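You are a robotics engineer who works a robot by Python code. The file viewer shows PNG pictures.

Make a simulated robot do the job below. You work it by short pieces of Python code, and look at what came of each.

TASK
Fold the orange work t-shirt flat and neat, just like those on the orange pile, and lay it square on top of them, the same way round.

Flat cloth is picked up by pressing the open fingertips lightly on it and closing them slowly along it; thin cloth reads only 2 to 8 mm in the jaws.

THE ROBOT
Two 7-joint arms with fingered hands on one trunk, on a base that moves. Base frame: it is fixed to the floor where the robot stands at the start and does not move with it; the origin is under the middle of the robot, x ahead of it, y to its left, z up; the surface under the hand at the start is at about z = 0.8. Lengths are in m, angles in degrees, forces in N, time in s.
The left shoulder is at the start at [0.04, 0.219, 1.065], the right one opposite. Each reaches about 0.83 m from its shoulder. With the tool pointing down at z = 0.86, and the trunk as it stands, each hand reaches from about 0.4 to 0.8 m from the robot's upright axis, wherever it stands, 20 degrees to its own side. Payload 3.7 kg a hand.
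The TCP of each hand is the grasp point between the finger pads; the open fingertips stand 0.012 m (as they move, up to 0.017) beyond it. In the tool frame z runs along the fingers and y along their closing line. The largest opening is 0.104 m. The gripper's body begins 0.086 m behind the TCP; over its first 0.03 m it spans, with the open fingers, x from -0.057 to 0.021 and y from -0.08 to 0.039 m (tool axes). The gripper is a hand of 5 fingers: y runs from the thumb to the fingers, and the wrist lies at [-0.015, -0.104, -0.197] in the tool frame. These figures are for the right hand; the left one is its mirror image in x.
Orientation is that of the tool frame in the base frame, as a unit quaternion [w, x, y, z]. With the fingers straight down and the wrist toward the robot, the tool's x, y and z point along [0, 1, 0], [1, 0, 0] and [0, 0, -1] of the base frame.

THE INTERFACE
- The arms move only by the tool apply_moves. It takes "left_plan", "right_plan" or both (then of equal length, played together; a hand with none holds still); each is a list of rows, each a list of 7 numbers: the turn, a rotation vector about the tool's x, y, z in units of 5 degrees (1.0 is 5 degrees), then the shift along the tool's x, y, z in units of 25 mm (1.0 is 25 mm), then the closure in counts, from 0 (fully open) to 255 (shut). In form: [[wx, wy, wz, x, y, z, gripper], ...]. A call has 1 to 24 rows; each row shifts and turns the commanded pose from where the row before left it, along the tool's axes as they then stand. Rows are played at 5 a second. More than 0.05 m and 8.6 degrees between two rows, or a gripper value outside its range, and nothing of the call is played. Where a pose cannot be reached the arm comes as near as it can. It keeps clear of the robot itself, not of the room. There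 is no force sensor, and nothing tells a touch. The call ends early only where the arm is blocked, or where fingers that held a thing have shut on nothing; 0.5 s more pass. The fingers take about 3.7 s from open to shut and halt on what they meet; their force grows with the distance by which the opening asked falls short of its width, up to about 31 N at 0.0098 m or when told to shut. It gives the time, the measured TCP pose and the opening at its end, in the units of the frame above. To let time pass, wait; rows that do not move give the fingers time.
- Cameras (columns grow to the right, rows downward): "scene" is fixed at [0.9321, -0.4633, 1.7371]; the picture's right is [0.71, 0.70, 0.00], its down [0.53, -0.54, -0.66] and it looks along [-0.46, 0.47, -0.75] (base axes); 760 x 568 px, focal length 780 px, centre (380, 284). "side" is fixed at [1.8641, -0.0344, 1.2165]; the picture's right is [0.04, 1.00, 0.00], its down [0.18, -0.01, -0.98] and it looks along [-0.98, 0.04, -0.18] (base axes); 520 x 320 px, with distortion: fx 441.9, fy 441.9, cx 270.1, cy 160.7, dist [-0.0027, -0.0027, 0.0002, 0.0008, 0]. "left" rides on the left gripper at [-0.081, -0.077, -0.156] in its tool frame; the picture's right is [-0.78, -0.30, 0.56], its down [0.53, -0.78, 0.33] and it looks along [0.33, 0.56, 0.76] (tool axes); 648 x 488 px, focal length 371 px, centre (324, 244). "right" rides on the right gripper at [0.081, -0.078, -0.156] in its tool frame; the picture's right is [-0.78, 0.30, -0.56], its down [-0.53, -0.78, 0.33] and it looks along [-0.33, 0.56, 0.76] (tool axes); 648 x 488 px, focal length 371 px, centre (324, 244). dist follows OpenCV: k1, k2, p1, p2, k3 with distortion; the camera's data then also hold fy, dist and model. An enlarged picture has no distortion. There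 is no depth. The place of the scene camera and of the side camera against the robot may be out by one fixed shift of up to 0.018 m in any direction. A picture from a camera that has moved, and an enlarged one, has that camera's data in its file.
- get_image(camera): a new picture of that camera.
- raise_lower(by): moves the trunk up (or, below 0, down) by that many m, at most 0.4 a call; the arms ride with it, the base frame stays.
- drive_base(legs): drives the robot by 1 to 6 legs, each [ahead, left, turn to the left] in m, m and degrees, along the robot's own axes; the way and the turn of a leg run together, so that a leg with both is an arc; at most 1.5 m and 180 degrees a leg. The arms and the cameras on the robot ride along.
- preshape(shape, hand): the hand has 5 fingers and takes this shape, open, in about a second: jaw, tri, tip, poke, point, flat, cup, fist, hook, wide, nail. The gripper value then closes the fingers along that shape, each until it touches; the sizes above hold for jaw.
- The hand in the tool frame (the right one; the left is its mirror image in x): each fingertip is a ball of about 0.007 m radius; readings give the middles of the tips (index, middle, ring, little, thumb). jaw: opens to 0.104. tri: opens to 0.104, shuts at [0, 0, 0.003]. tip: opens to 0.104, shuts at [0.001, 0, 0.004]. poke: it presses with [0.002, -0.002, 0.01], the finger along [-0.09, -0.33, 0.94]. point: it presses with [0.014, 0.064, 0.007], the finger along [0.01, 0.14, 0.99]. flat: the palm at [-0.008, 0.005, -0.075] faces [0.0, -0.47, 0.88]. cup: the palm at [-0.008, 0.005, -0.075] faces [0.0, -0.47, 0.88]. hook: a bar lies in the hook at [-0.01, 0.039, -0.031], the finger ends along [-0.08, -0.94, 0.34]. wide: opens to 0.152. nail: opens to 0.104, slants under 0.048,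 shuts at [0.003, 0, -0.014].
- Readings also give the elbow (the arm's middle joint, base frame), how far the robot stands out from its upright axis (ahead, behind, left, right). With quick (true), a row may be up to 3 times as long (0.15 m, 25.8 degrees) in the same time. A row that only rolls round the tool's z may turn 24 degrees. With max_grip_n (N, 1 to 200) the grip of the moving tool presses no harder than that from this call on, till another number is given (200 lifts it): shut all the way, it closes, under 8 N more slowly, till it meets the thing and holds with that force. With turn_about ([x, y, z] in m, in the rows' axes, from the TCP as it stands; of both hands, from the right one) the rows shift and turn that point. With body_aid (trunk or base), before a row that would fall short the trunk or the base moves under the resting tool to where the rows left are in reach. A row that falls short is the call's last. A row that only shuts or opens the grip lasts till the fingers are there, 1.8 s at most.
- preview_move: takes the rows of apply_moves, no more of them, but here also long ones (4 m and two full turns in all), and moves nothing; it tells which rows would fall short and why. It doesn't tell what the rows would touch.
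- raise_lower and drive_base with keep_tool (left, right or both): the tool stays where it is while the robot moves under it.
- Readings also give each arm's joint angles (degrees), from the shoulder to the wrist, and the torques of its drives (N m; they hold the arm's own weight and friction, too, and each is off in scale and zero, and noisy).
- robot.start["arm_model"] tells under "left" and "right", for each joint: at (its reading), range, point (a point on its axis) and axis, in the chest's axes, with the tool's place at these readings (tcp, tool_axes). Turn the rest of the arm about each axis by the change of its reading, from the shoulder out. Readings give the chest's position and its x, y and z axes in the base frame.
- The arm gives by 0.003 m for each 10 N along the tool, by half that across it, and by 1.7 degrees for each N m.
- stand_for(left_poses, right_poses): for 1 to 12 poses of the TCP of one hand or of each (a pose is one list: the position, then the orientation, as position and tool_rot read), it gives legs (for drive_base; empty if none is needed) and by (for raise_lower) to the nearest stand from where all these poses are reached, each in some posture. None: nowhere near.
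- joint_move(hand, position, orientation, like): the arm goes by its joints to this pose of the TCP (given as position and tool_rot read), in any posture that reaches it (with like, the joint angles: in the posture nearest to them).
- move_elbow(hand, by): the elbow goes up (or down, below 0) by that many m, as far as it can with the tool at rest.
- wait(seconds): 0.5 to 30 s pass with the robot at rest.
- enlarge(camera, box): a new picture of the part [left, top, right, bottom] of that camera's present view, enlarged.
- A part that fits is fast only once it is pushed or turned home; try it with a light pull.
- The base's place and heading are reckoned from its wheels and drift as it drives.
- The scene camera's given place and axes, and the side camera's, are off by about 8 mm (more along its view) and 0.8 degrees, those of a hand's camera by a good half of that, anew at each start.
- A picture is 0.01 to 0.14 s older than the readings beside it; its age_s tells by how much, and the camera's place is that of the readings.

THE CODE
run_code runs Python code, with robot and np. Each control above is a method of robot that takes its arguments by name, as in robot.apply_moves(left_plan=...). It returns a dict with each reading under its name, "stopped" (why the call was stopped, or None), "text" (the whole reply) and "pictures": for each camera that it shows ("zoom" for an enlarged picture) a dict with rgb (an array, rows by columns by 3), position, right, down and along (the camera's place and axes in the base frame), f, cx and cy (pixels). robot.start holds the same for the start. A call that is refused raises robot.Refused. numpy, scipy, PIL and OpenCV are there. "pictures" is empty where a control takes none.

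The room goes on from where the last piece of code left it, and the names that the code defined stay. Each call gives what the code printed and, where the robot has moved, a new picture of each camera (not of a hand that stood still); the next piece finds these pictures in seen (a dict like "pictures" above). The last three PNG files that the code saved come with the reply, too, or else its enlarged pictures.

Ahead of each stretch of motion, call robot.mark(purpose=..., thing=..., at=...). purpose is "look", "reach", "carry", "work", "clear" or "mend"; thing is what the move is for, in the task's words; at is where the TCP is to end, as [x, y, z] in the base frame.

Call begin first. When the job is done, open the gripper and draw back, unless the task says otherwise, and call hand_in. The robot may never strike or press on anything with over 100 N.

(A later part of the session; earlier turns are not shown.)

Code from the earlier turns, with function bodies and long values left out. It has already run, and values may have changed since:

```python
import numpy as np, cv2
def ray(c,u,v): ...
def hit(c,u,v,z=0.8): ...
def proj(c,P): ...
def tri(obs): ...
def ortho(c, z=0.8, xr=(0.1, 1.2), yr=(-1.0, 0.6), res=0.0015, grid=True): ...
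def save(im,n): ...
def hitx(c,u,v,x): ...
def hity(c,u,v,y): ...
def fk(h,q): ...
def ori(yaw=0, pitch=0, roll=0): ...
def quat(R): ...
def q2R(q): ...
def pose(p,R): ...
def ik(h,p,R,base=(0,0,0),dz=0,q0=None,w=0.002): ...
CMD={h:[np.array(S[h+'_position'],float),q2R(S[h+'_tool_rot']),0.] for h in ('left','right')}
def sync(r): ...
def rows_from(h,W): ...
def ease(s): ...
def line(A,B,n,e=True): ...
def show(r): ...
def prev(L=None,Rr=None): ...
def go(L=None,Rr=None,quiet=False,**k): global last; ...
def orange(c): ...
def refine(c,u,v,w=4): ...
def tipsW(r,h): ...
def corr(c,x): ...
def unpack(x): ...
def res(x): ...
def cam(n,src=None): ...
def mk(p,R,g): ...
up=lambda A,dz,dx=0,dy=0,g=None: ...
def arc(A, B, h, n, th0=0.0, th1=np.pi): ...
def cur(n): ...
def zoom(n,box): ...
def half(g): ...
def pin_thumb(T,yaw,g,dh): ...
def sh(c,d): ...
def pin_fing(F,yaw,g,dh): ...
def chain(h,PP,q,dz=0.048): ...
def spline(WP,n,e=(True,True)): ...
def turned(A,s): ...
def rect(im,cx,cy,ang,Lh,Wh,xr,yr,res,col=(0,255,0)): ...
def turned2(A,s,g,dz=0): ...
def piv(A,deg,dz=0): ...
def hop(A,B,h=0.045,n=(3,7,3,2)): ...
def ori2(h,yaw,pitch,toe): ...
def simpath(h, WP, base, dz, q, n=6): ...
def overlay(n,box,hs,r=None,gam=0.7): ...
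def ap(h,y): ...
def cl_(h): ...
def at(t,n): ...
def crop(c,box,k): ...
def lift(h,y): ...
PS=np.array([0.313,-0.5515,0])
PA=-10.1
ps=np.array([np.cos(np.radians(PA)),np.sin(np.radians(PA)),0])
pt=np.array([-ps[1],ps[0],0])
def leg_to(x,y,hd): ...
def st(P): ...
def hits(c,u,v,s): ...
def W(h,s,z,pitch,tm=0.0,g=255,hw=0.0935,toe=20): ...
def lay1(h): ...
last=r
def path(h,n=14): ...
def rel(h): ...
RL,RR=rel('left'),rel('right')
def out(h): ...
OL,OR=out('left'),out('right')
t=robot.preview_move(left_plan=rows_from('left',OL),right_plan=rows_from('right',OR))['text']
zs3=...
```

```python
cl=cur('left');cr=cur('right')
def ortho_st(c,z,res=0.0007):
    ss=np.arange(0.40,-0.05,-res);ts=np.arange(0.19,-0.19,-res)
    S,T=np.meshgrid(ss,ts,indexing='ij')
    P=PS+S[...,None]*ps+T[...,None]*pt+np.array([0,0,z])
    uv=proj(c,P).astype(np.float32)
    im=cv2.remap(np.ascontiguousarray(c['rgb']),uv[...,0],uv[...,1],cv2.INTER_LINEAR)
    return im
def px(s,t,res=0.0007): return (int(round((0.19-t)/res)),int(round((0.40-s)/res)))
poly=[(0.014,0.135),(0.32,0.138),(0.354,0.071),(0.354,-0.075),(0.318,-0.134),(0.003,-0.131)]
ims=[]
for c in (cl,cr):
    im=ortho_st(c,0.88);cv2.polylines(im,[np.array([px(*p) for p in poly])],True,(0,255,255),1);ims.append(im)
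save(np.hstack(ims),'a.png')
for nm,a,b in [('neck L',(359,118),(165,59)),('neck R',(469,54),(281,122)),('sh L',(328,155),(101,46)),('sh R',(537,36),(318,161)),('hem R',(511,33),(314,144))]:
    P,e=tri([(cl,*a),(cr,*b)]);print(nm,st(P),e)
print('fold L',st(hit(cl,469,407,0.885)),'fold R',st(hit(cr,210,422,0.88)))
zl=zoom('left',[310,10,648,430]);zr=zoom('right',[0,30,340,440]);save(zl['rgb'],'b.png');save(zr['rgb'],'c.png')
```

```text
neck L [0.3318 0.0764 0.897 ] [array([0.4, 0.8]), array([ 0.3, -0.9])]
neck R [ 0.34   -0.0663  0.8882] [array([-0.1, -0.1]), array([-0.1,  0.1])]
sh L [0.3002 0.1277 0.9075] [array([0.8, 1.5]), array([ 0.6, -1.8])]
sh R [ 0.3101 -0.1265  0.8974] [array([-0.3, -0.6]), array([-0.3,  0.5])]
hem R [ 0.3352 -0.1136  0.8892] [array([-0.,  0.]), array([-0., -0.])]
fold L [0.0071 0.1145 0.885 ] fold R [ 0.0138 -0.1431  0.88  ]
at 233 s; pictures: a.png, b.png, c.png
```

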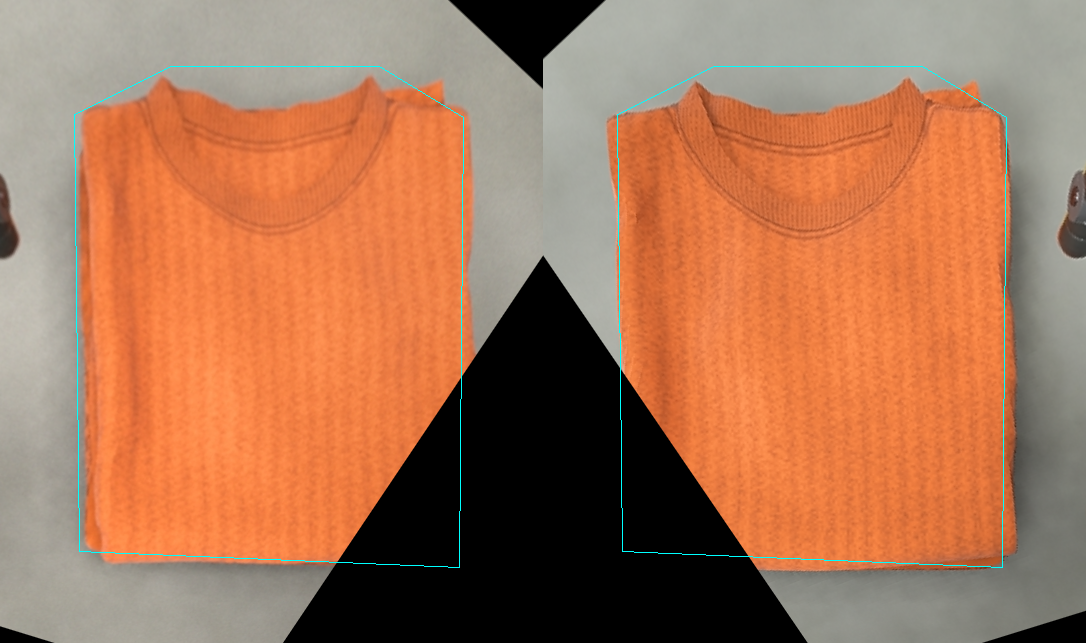

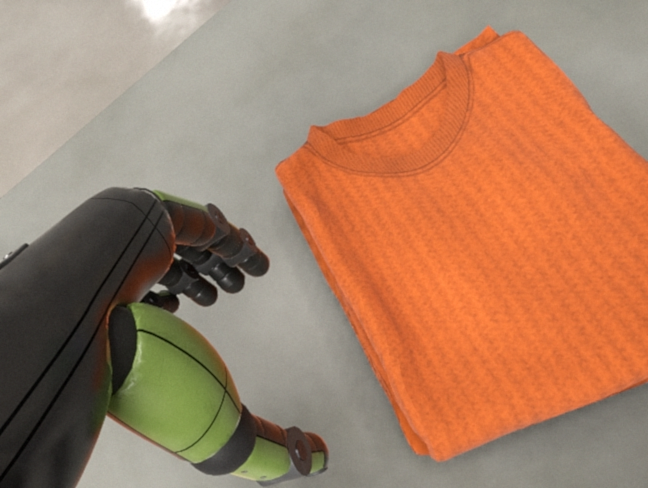

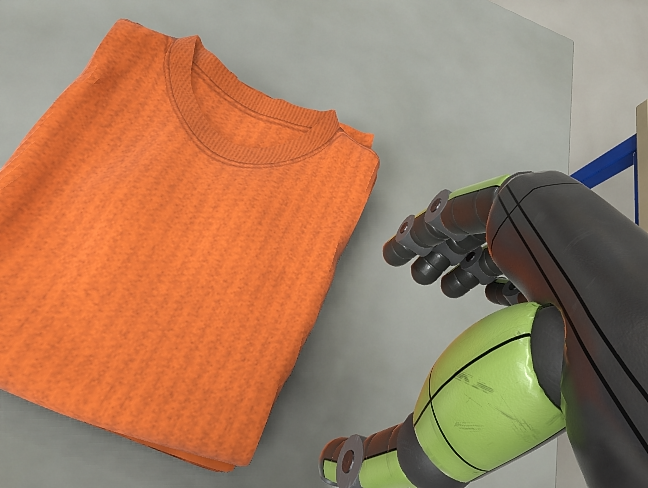

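```python
from scipy.ndimage import gaussian_filter, uniform_filter
zl=zoom('left',[300,0,648,262]);zl2=zoom('left',[350,190,648,415]);zr=zoom('right',[0,30,340,286]);zr2=zoom('right',[0,200,310,434])
def feat(im):
    g=im.astype(np.float32).sum(-1);return gaussian_filter(g,1.2)-gaussian_filter(g,6)
def comb(cs,z,res):
    a=ortho_st(cs[0],z,res).astype(np.float32);b=ortho_st(cs[1],z,res).astype(np.float32)
    ma=cv2.erode((a.sum(-1)>0).astype(np.uint8),np.ones((5,5)))>0
    return np.where(ma[...,None],a,b)
res=0.001;Z=np.arange(0.85,0.925,0.001);C=[]
for z_ in Z:
    a=feat(comb((zl,zl2),z_,res));b=feat(comb((zr,zr2),z_,res))
    w=9
    C.append(gaussian_filter(a*b,w)/np.sqrt(gaussian_filter(a*a,w)*gaussian_filter(b*b,w)+1e-6))
C=np.array(C);H=Z[C.argmax(0)];Q=C.max(0)
ts=np.arange(0.12,-0.13,-0.02)
print('     ',' '.join('%5.2f'%t for t in ts))
for s in np.arange(0.32,0.0,-0.02):
    print('%.2f '%s,' '.join(('%5.0f'%((H[px(s,t,res)[::-1]]-0.8)*1000) if Q[px(s,t,res)[::-1]]>0.4 else '    .') for t in ts))
z1=zoom('side',[0,160,80,230]);z2=zoom('side',[70,160,150,230]);save(z1['rgb'],'a.png');save(z2['rgb'],'b.png')
zc=zoom('scene',[0,465,130,568]);save(zc['rgb'],'c.png')
```

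```text
0.12  0.10  0.08  0.06  0.04  0.02 -0.00 -0.02 -0.04 -0.06 -0.08 -0.10 -0.12
0.32      .    83    50    98   104   105    79    66    86    88    87    88    88
0.30      .   100    98    98   102   108    55    58    79    87    87    89    90
0.28      .    96    95    94    95   105    58    81    83    85    86    88     .
0.26      .    95    92    95    91    86    82    81    85    86    87    87    63
0.24      .    97    90    91    95   101     .    69    89    89    88    87    62
0.22      .   115    90    91    93   113    69    70    95    93    89    88    64
0.20      .   120    91   112    74    96    94    96    97    95    91    90    65
0.18      .   120    70    73    76    98    94    95    97    97    94    91    65
0.16      .    94    92    73    99   119    94    94    96    96    93    89     .
0.14      .    96    91    71    97   119    94    91    94    93    91    64    62
0.12     76     .    89    91    95    97    94    91    90    90    88     .     .
0.10      .     .     .    89    92    94    92    65    89    88    62     .     .
0.08      .     .     .    65    91   113    90    64    64    63     .     .     .
0.06      .     .     .     .    66    64    88   110    63     .     .     .     .
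0.04      .     .     .     .    66    66    64    87    61     .     .     .     .
0.02      .     .     .     .     .     .     .    62     .     .     .     .     .
at 233 s; pictures: a.png, b.png, c.png
```

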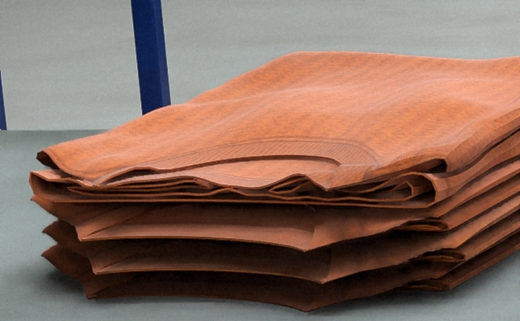

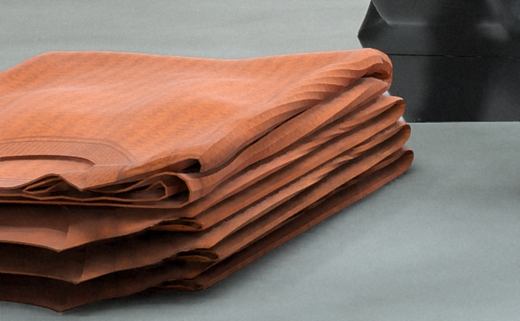

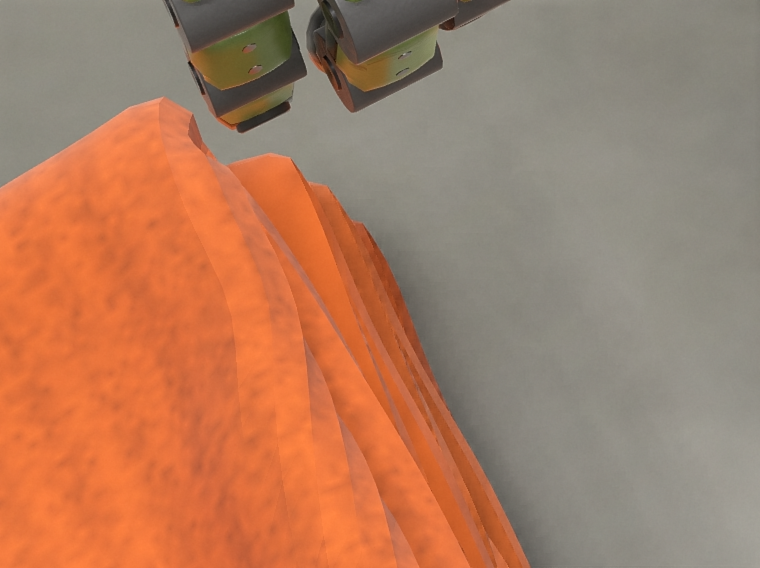

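```python
def on_plane(c,u,v,axis,val):
    d=ray(c,u,v);p=np.array(c['position']);n=ps if axis=='s' else pt
    k=(val-(p-PS)@n)/(d@n);return st(p+k*d)
print('fold top',[on_plane(z2,u,v,'s',0.025) for u,v in [(60,52),(150,56),(235,61),(300,57),(368,49)]])
print('right edge',[on_plane(z1,u,v,'t',-0.135) for u,v in [(290,54),(250,72),(185,104),(165,106),(110,131),(45,149)]])
print('left edge top',[on_plane(z2,u,v,'t',0.125) for u,v in [(200,161),(250,122),(290,92),(330,68),(368,52)]])
print('left edge pile',[on_plane(z2,u,v,'t',0.135) for u,v in [(197,220),(260,178),(330,135),(400,97)]])
print('collar end ours',[on_plane(z1,u,v,'s',0.31) for u,v in [(40,152),(440,159)]],'pile',[on_plane(z1,u,v,'s',0.32) for u,v in [(33,197),(440,219)]])
# restricted stereo
m=(Z>=0.876)&(Z<=0.906);H2=Z[m][C[m].argmax(0)];Q2=C[m].max(0)
print('     ',' '.join('%5.2f'%t for t in ts))
for s in np.arange(0.32,0.0,-0.02):
    print('%.2f '%s,' '.join(('%5.0f'%((H2[px(s,t,res)[::-1]]-0.8)*1000) if Q2[px(s,t,res)[::-1]]>0.25 else '    .') for t in ts))
```

```text
fold top [array([ 0.025 , -0.1321,  0.884 ]), array([ 0.025 , -0.0591,  0.883 ]), array([0.025 , 0.009 , 0.8811]), array([0.025 , 0.061 , 0.8857]), array([0.025 , 0.1149, 0.8933])]
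right edge [array([ 0.0409, -0.135 ,  0.8858]), array([ 0.0903, -0.135 ,  0.8828]), array([ 0.1646, -0.135 ,  0.8764]), array([ 0.1853, -0.135 ,  0.8798]), array([ 0.2409, -0.135 ,  0.8762]), array([ 0.3003, -0.135 ,  0.8794])]
left edge top [array([0.2855, 0.125 , 0.8771]), array([0.2219, 0.125 , 0.8862]), array([0.1666, 0.125 , 0.8934]), array([0.1072, 0.125 , 0.897 ]), array([0.0465, 0.125 , 0.8958])]
left edge pile [array([0.3112, 0.135 , 0.8473]), array([0.2326, 0.135 , 0.8521]), array([0.1334, 0.135 , 0.8556]), array([0.0189, 0.135 , 0.856 ])]
collar end ours [array([ 0.31  , -0.1307,  0.8802]), array([0.31  , 0.1352, 0.8852])] pile [array([ 0.32  , -0.1308,  0.854 ]), array([0.32  , 0.1381, 0.8507])]
       0.12  0.10  0.08  0.06  0.04  0.02 -0.00 -0.02 -0.04 -0.06 -0.08 -0.10 -0.12
0.32      .    83    97    98   104   105    79    76    86    88    87    88    88
0.30     77   100    98    98   102   105     .    76    79    87    87    89    90
0.28     95    96    95    94    95   105    80    81    83    85    86    88    87
0.26      .    95    92    95    91    86    82    81    85    86    87    87     .
0.24    106    97    90    91    95   101   105    76    89    89    88    87     .
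0.22      .    94    90    91    93    93    92    93    95    93    89    88     .
0.20      .    96    91    93    76    96    94    96    97    95    91    90     .
0.18      .    96    92    76    76    98    94    95    97    97    94    91     .
0.16      .    94    92    96    99    98    94    94    96    96    93    89   106
0.14    104    96    91    94    97    97    94    91    94    93    91    86     .
0.12     76    76    89    91    95    97    94    91    90    90    88     .     .
0.10      .     .     .    89    92    94    92    90    89    88     .     .     .
0.08      .     .     .    89    91    90    90    89    89    88     .     .     .
0.06      .     .     .     .    90    89    88    87    88     .     .     .     .
0.04      .     .     .     .     .    91    88    87     .     .     .     .     .
0.02      .     .     .     .     .     .     .    87     .     .     .     .     .
at 233 s; pictures: none, as the robot has not moved
```

```python
def WL(s,t,z,pitch,g,toe=6,dy=0): return mk(PS+s*ps+t*pt+[0,0,z],ori2('left',PA+dy,pitch,toe),g)
A=tuple(CMD['left'])
PAT=spline([A,WL(0.088,0.112,0.98,-4,60,8,-3),WL(0.083,0.098,0.92,0,60,6,-5)],8,)+line(WL(0.083,0.098,0.92,0,60,6,-5),WL(0.083,0.097,0.885,0,60,6,-5),5)
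print(robot.preview_move(left_plan=rows_from('left',PAT))['text'])
p,R,g=PAT[-1]
print([st(p+R@np.array(f)) for f in last['left_fingertips']])
print(np.round([np.linalg.norm(b[0]-a[0]) for a,b in zip([A]+PAT,PAT)],3))
```

```text
every row is in reach
left fingertips at the last pose, as now bent (base frame): [[0.454, -0.488, 0.881], [0.46, -0.472, 0.88], [0.464, -0.455, 0.881], [0.466, -0.44, 0.893], [0.365, -0.457, 0.882]]
[array([0.1282, 0.0863, 0.8818]), array([0.1313, 0.1035, 0.8793]), array([0.1325, 0.12  , 0.8807]), array([0.132 , 0.1364, 0.8932]), array([0.0348, 0.1009, 0.8826])]
[0.016 0.021 0.025 0.027 0.027 0.025 0.021 0.016 0.005 0.008 0.009 0.008
 0.005]
at 233 s; pictures: scene, side
```

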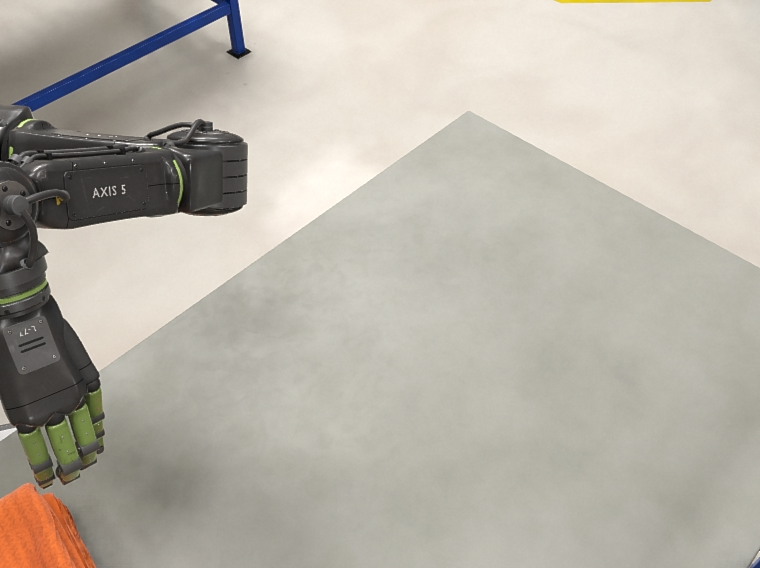

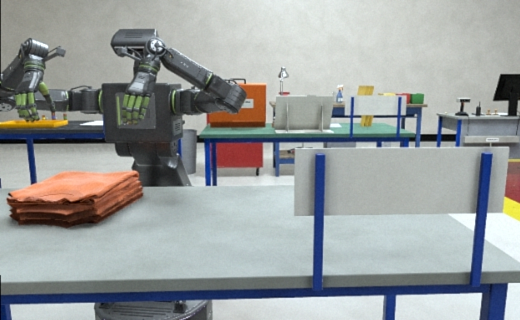

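```python
PAT=spline([A,WL(0.088,0.112,0.98,-3,60,8,-3),WL(0.083,0.098,0.92,2,60,6,-5),WL(0.083,0.097,0.885,2,60,6,-5)],12)
robot.mark(purpose='work',thing='folded orange t-shirt',at=[float(v) for v in PAT[-1][0]])
r=go(PAT,None)
z2=zoom('side',[70,160,150,230]);save(z2['rgb'],'a.png')
```

```text
t 236.3 stopped None base [-0.0237, -0.491, -8.8] chest [-0.0234, -0.4918, 1.1123]
left [0.4115, -0.4693, 0.885] err mm [-0.2  1.3  0. ] deg [ 0.1 -0.   0.2] gap 0.0792 g 60
   tips [[-0.0063, 0.046, 0.0039], [0.0112, 0.0476, 0.0046], [0.0275, 0.0473, 0.0014], [0.0424, 0.0454, -0.0127], [-0.0001, -0.0484, 0.0024]]
   q [70.3, 43.1, -76.4, 130.2, 41.8, -85.1, 78.8] tq [10.71, 1.06, 5.98, 0.31, -0.76, 0.3, 0.06] el [0.3081, -0.116, 1.035]
right [0.3856, -0.7177, 1.0905] err mm [ 0.5 -1.   0.5] deg [ 0.1 -0.2 -0.2] gap 0.0796 g 60
   tips [[0.0071, 0.0469, 0.0041], [-0.0115, 0.0474, 0.0042], [-0.0271, 0.047, 0.0001], [-0.0432, 0.0482, -0.0143], [0.0004, -0.0476, 0.0029]]
   q [93.9, 46.8, -57.3, 110.5, 85.7, -102.3, 67.8] tq [11.58, -0.44, 6.82, -1.44, -0.52, 0.66, -0.01] el [0.1739, -0.9659, 1.139]
at 236 s; pictures: scene, left, side, a.png
```

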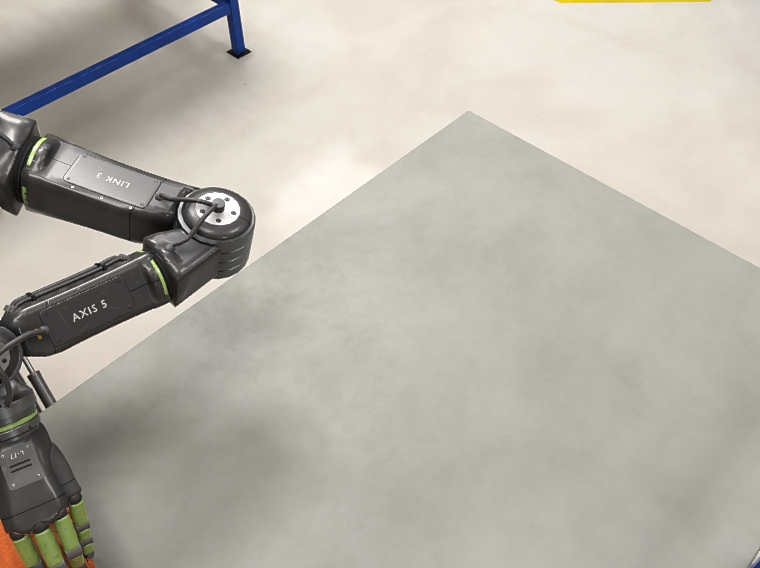

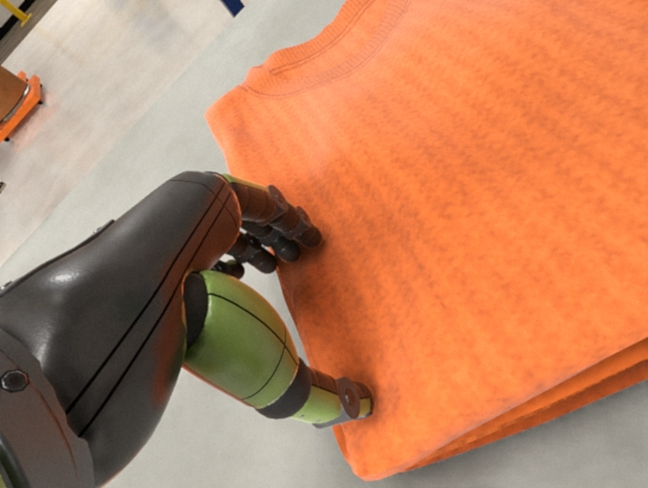

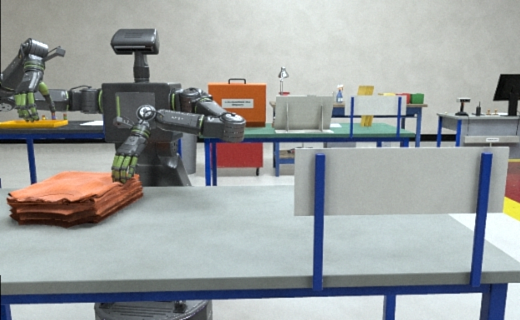

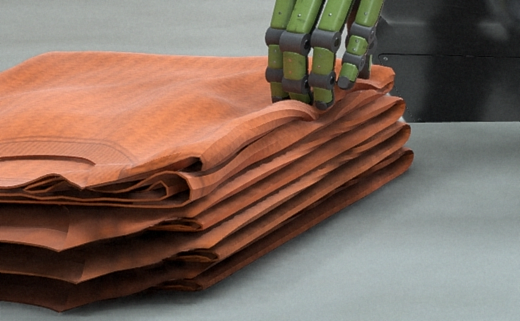

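```python
A=tuple(CMD['left']);B=tuple(CMD['right'])
FL=spline([A,WL(0.083,0.098,0.92,2,60,6,-5),WL(0.085,0.12,1.0,-4,30,9,-3),W('left',0.09,1.09,-12,g=0,hw=0.17,toe=12)],12)
FR=line(B,W('right',0.09,1.09,-12,g=0,hw=0.17,toe=12),12)
t=robot.preview_move(left_plan=rows_from('left',FL),right_plan=rows_from('right',FR))['text'];print(t)
if t.startswith('every'):
    robot.mark(purpose='clear',thing='folded orange t-shirt',at=[float(v) for v in FL[-1][0]])
    r=go(FL,FR)
    z2=zoom('side',[70,160,150,230]);save(z2['rgb'],'a.png')
    zs3=zoom('side',[0,150,150,240]);save(zs3['rgb'],'b.png')
```

```text
every row is in reach
left fingertips at the last pose, as now bent (base frame): [[0.474, -0.414, 1.078], [0.477, -0.397, 1.074], [0.48, -0.38, 1.073], [0.483, -0.364, 1.084], [0.384, -0.391, 1.097]]
right fingertips at the last pose, as now bent (base frame): [[0.418, -0.736, 1.078], [0.414, -0.753, 1.075], [0.411, -0.77, 1.075], [0.411, -0.788, 1.085], [0.325, -0.726, 1.098]]
t 239.1 stopped None base [-0.0237, -0.491, -8.8] chest [-0.0232, -0.4916, 1.1119]
left [0.4315, -0.399, 1.0898] err mm [ 0.1  0.9 -0.2] deg [-0.1  0.1 -0.2] gap 0.0979 g 0
   tips [[-0.006, 0.0573, 0.0032], [0.011, 0.0582, 0.0042], [0.0285, 0.0599, 0.0002], [0.0426, 0.0562, -0.0196], [-0.0006, -0.06, 0.0028]]
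   q [92.8, 46.6, -55.8, 110.2, 86.5, -102.4, 64.9] tq [11.78, 0.08, 5.74, -1.72, -0.55, 0.41, 0.01] el [0.308, -0.0992, 1.135]
right [0.3724, -0.7357, 1.0901] err mm [ 0.6 -1.1  0.1] deg [ 0.2 -0.3 -0.2] gap 0.0983 g 0
   tips [[0.0071, 0.0574, 0.0037], [-0.012, 0.0589, 0.0037], [-0.0277, 0.0588, -0.0001], [-0.043, 0.0572, -0.0182], [0.0009, -0.0591, 0.0015]]
   q [93.1, 50.7, -55.7, 112.5, 87.4, -102.4, 66.3] tq [11.62, -0.29, 7.17, -1.35, -0.37, 0.53, 0.05] el [0.156, -0.978, 1.136]
at 240 s; pictures: scene, right, left, side, a.png, b.png
```

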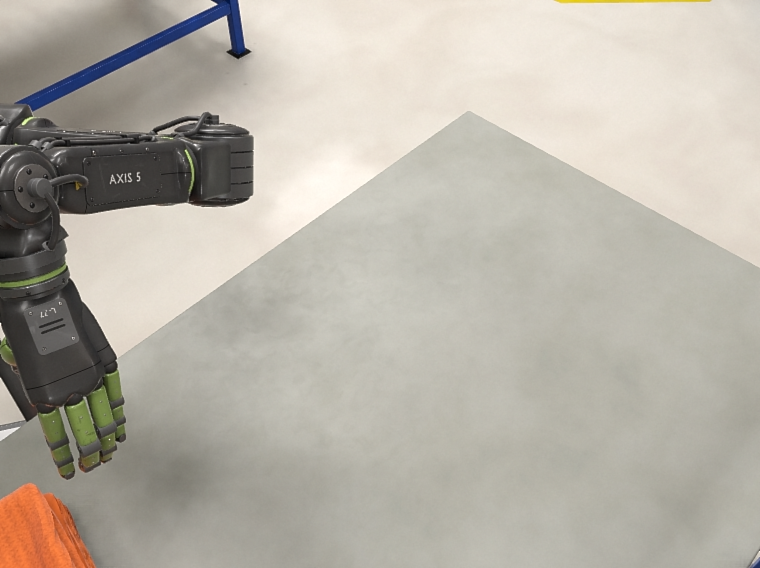

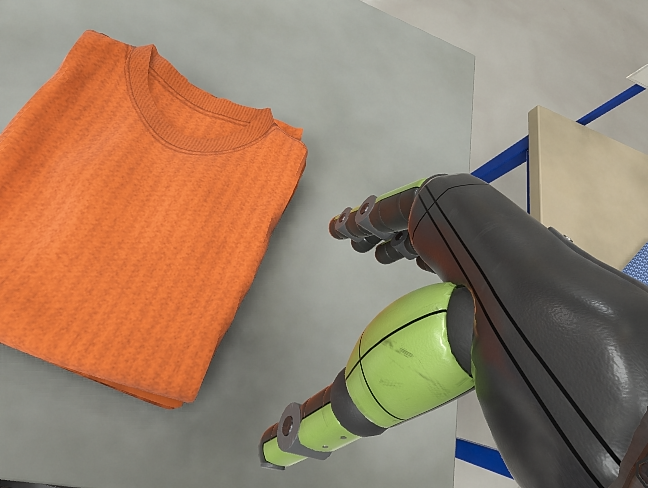

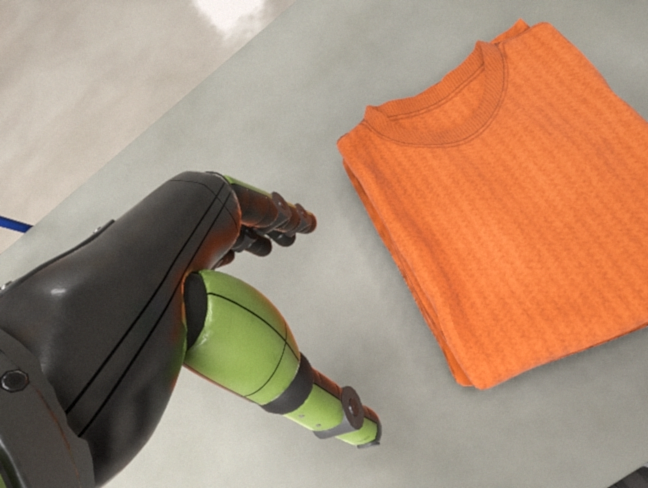

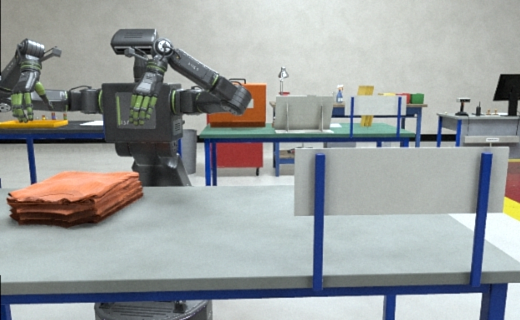

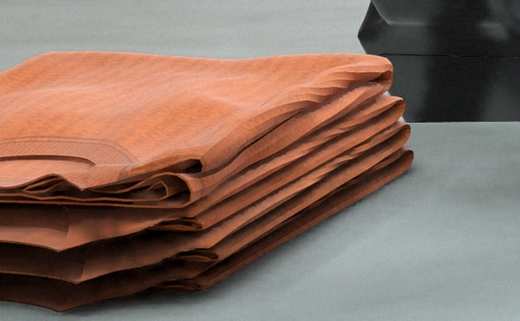

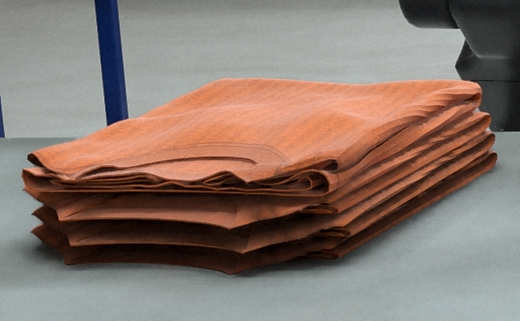

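```python
cl=cur('left');cr=cur('right')
ims=[]
for c in (cl,cr):
    im=ortho_st(c,0.882);cv2.polylines(im,[np.array([px(*p) for p in poly])],True,(0,255,255),1);ims.append(im)
save(np.hstack(ims),'a.png')
z2=zoom('side',[70,160,150,230]);save(z2['rgb'],'b.png')
print('fold top',[on_plane(z2,u,v,'s',0.025)[1:] for u,v in [(60,52),(150,56),(235,60),(300,57),(365,55)]])
print('left edge top',[on_plane(z2,u,v,'t',0.125)[::2] for u,v in [(200,161),(250,120),(290,98),(330,79),(368,60)]])
a=hit(cl,480,390,0.885);b=hit(cl,337,142,0.89);c_=hit(cr,193,402,0.882);d=hit(cr,307,152,0.885)
print([st(p) for p in (a,b,c_,d)])
v=(b+d)/2-(a+c_)/2;print('axis',np.degrees(np.arctan2(v[1],v[0])),'pile',PA)
```

```text
fold top [array([-0.1321,  0.884 ]), array([-0.0591,  0.883 ]), array([0.0091, 0.8819]), array([0.061 , 0.8857]), array([0.1123, 0.8887])]
left edge top [array([0.2855, 0.8771]), array([0.2217, 0.8875]), array([0.1671, 0.8894]), array([0.1082, 0.8894]), array([0.0473, 0.89  ])]
[array([0.0068, 0.1175, 0.885 ]), array([0.3139, 0.1302, 0.89  ]), array([ 0.0137, -0.141 ,  0.882 ]), array([ 0.3124, -0.1306,  0.885 ])]
axis -7.922835502105248 pile -10.1
at 242 s; pictures: a.png, b.png
```

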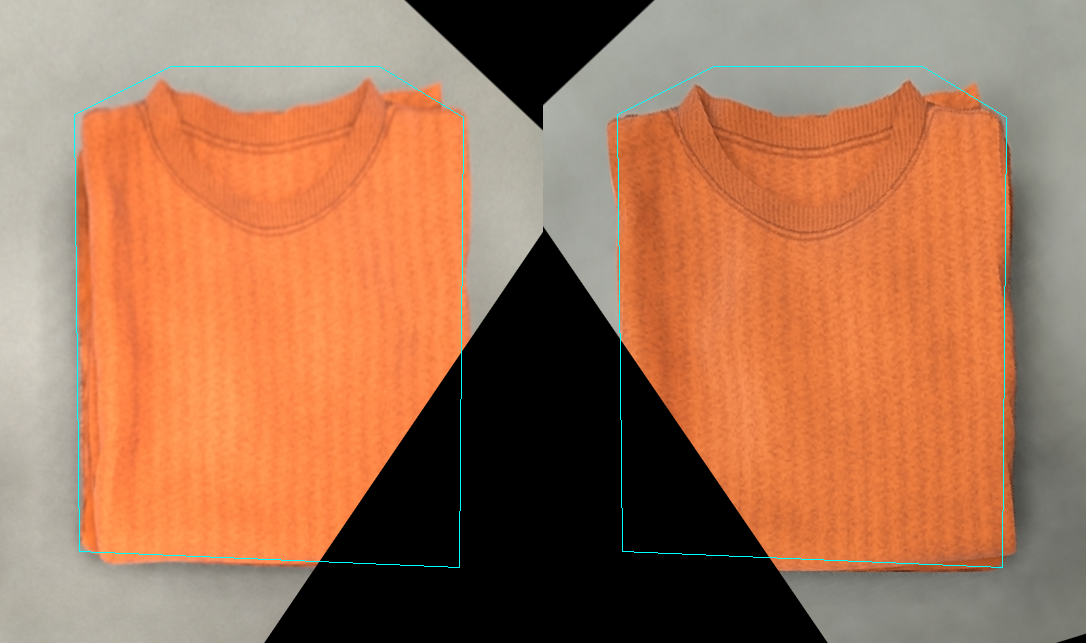

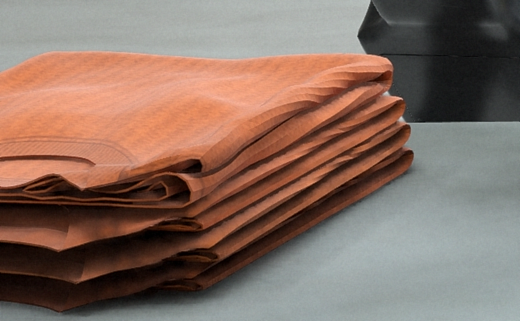

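Request:
hand_in()

```text
Handed in.
```

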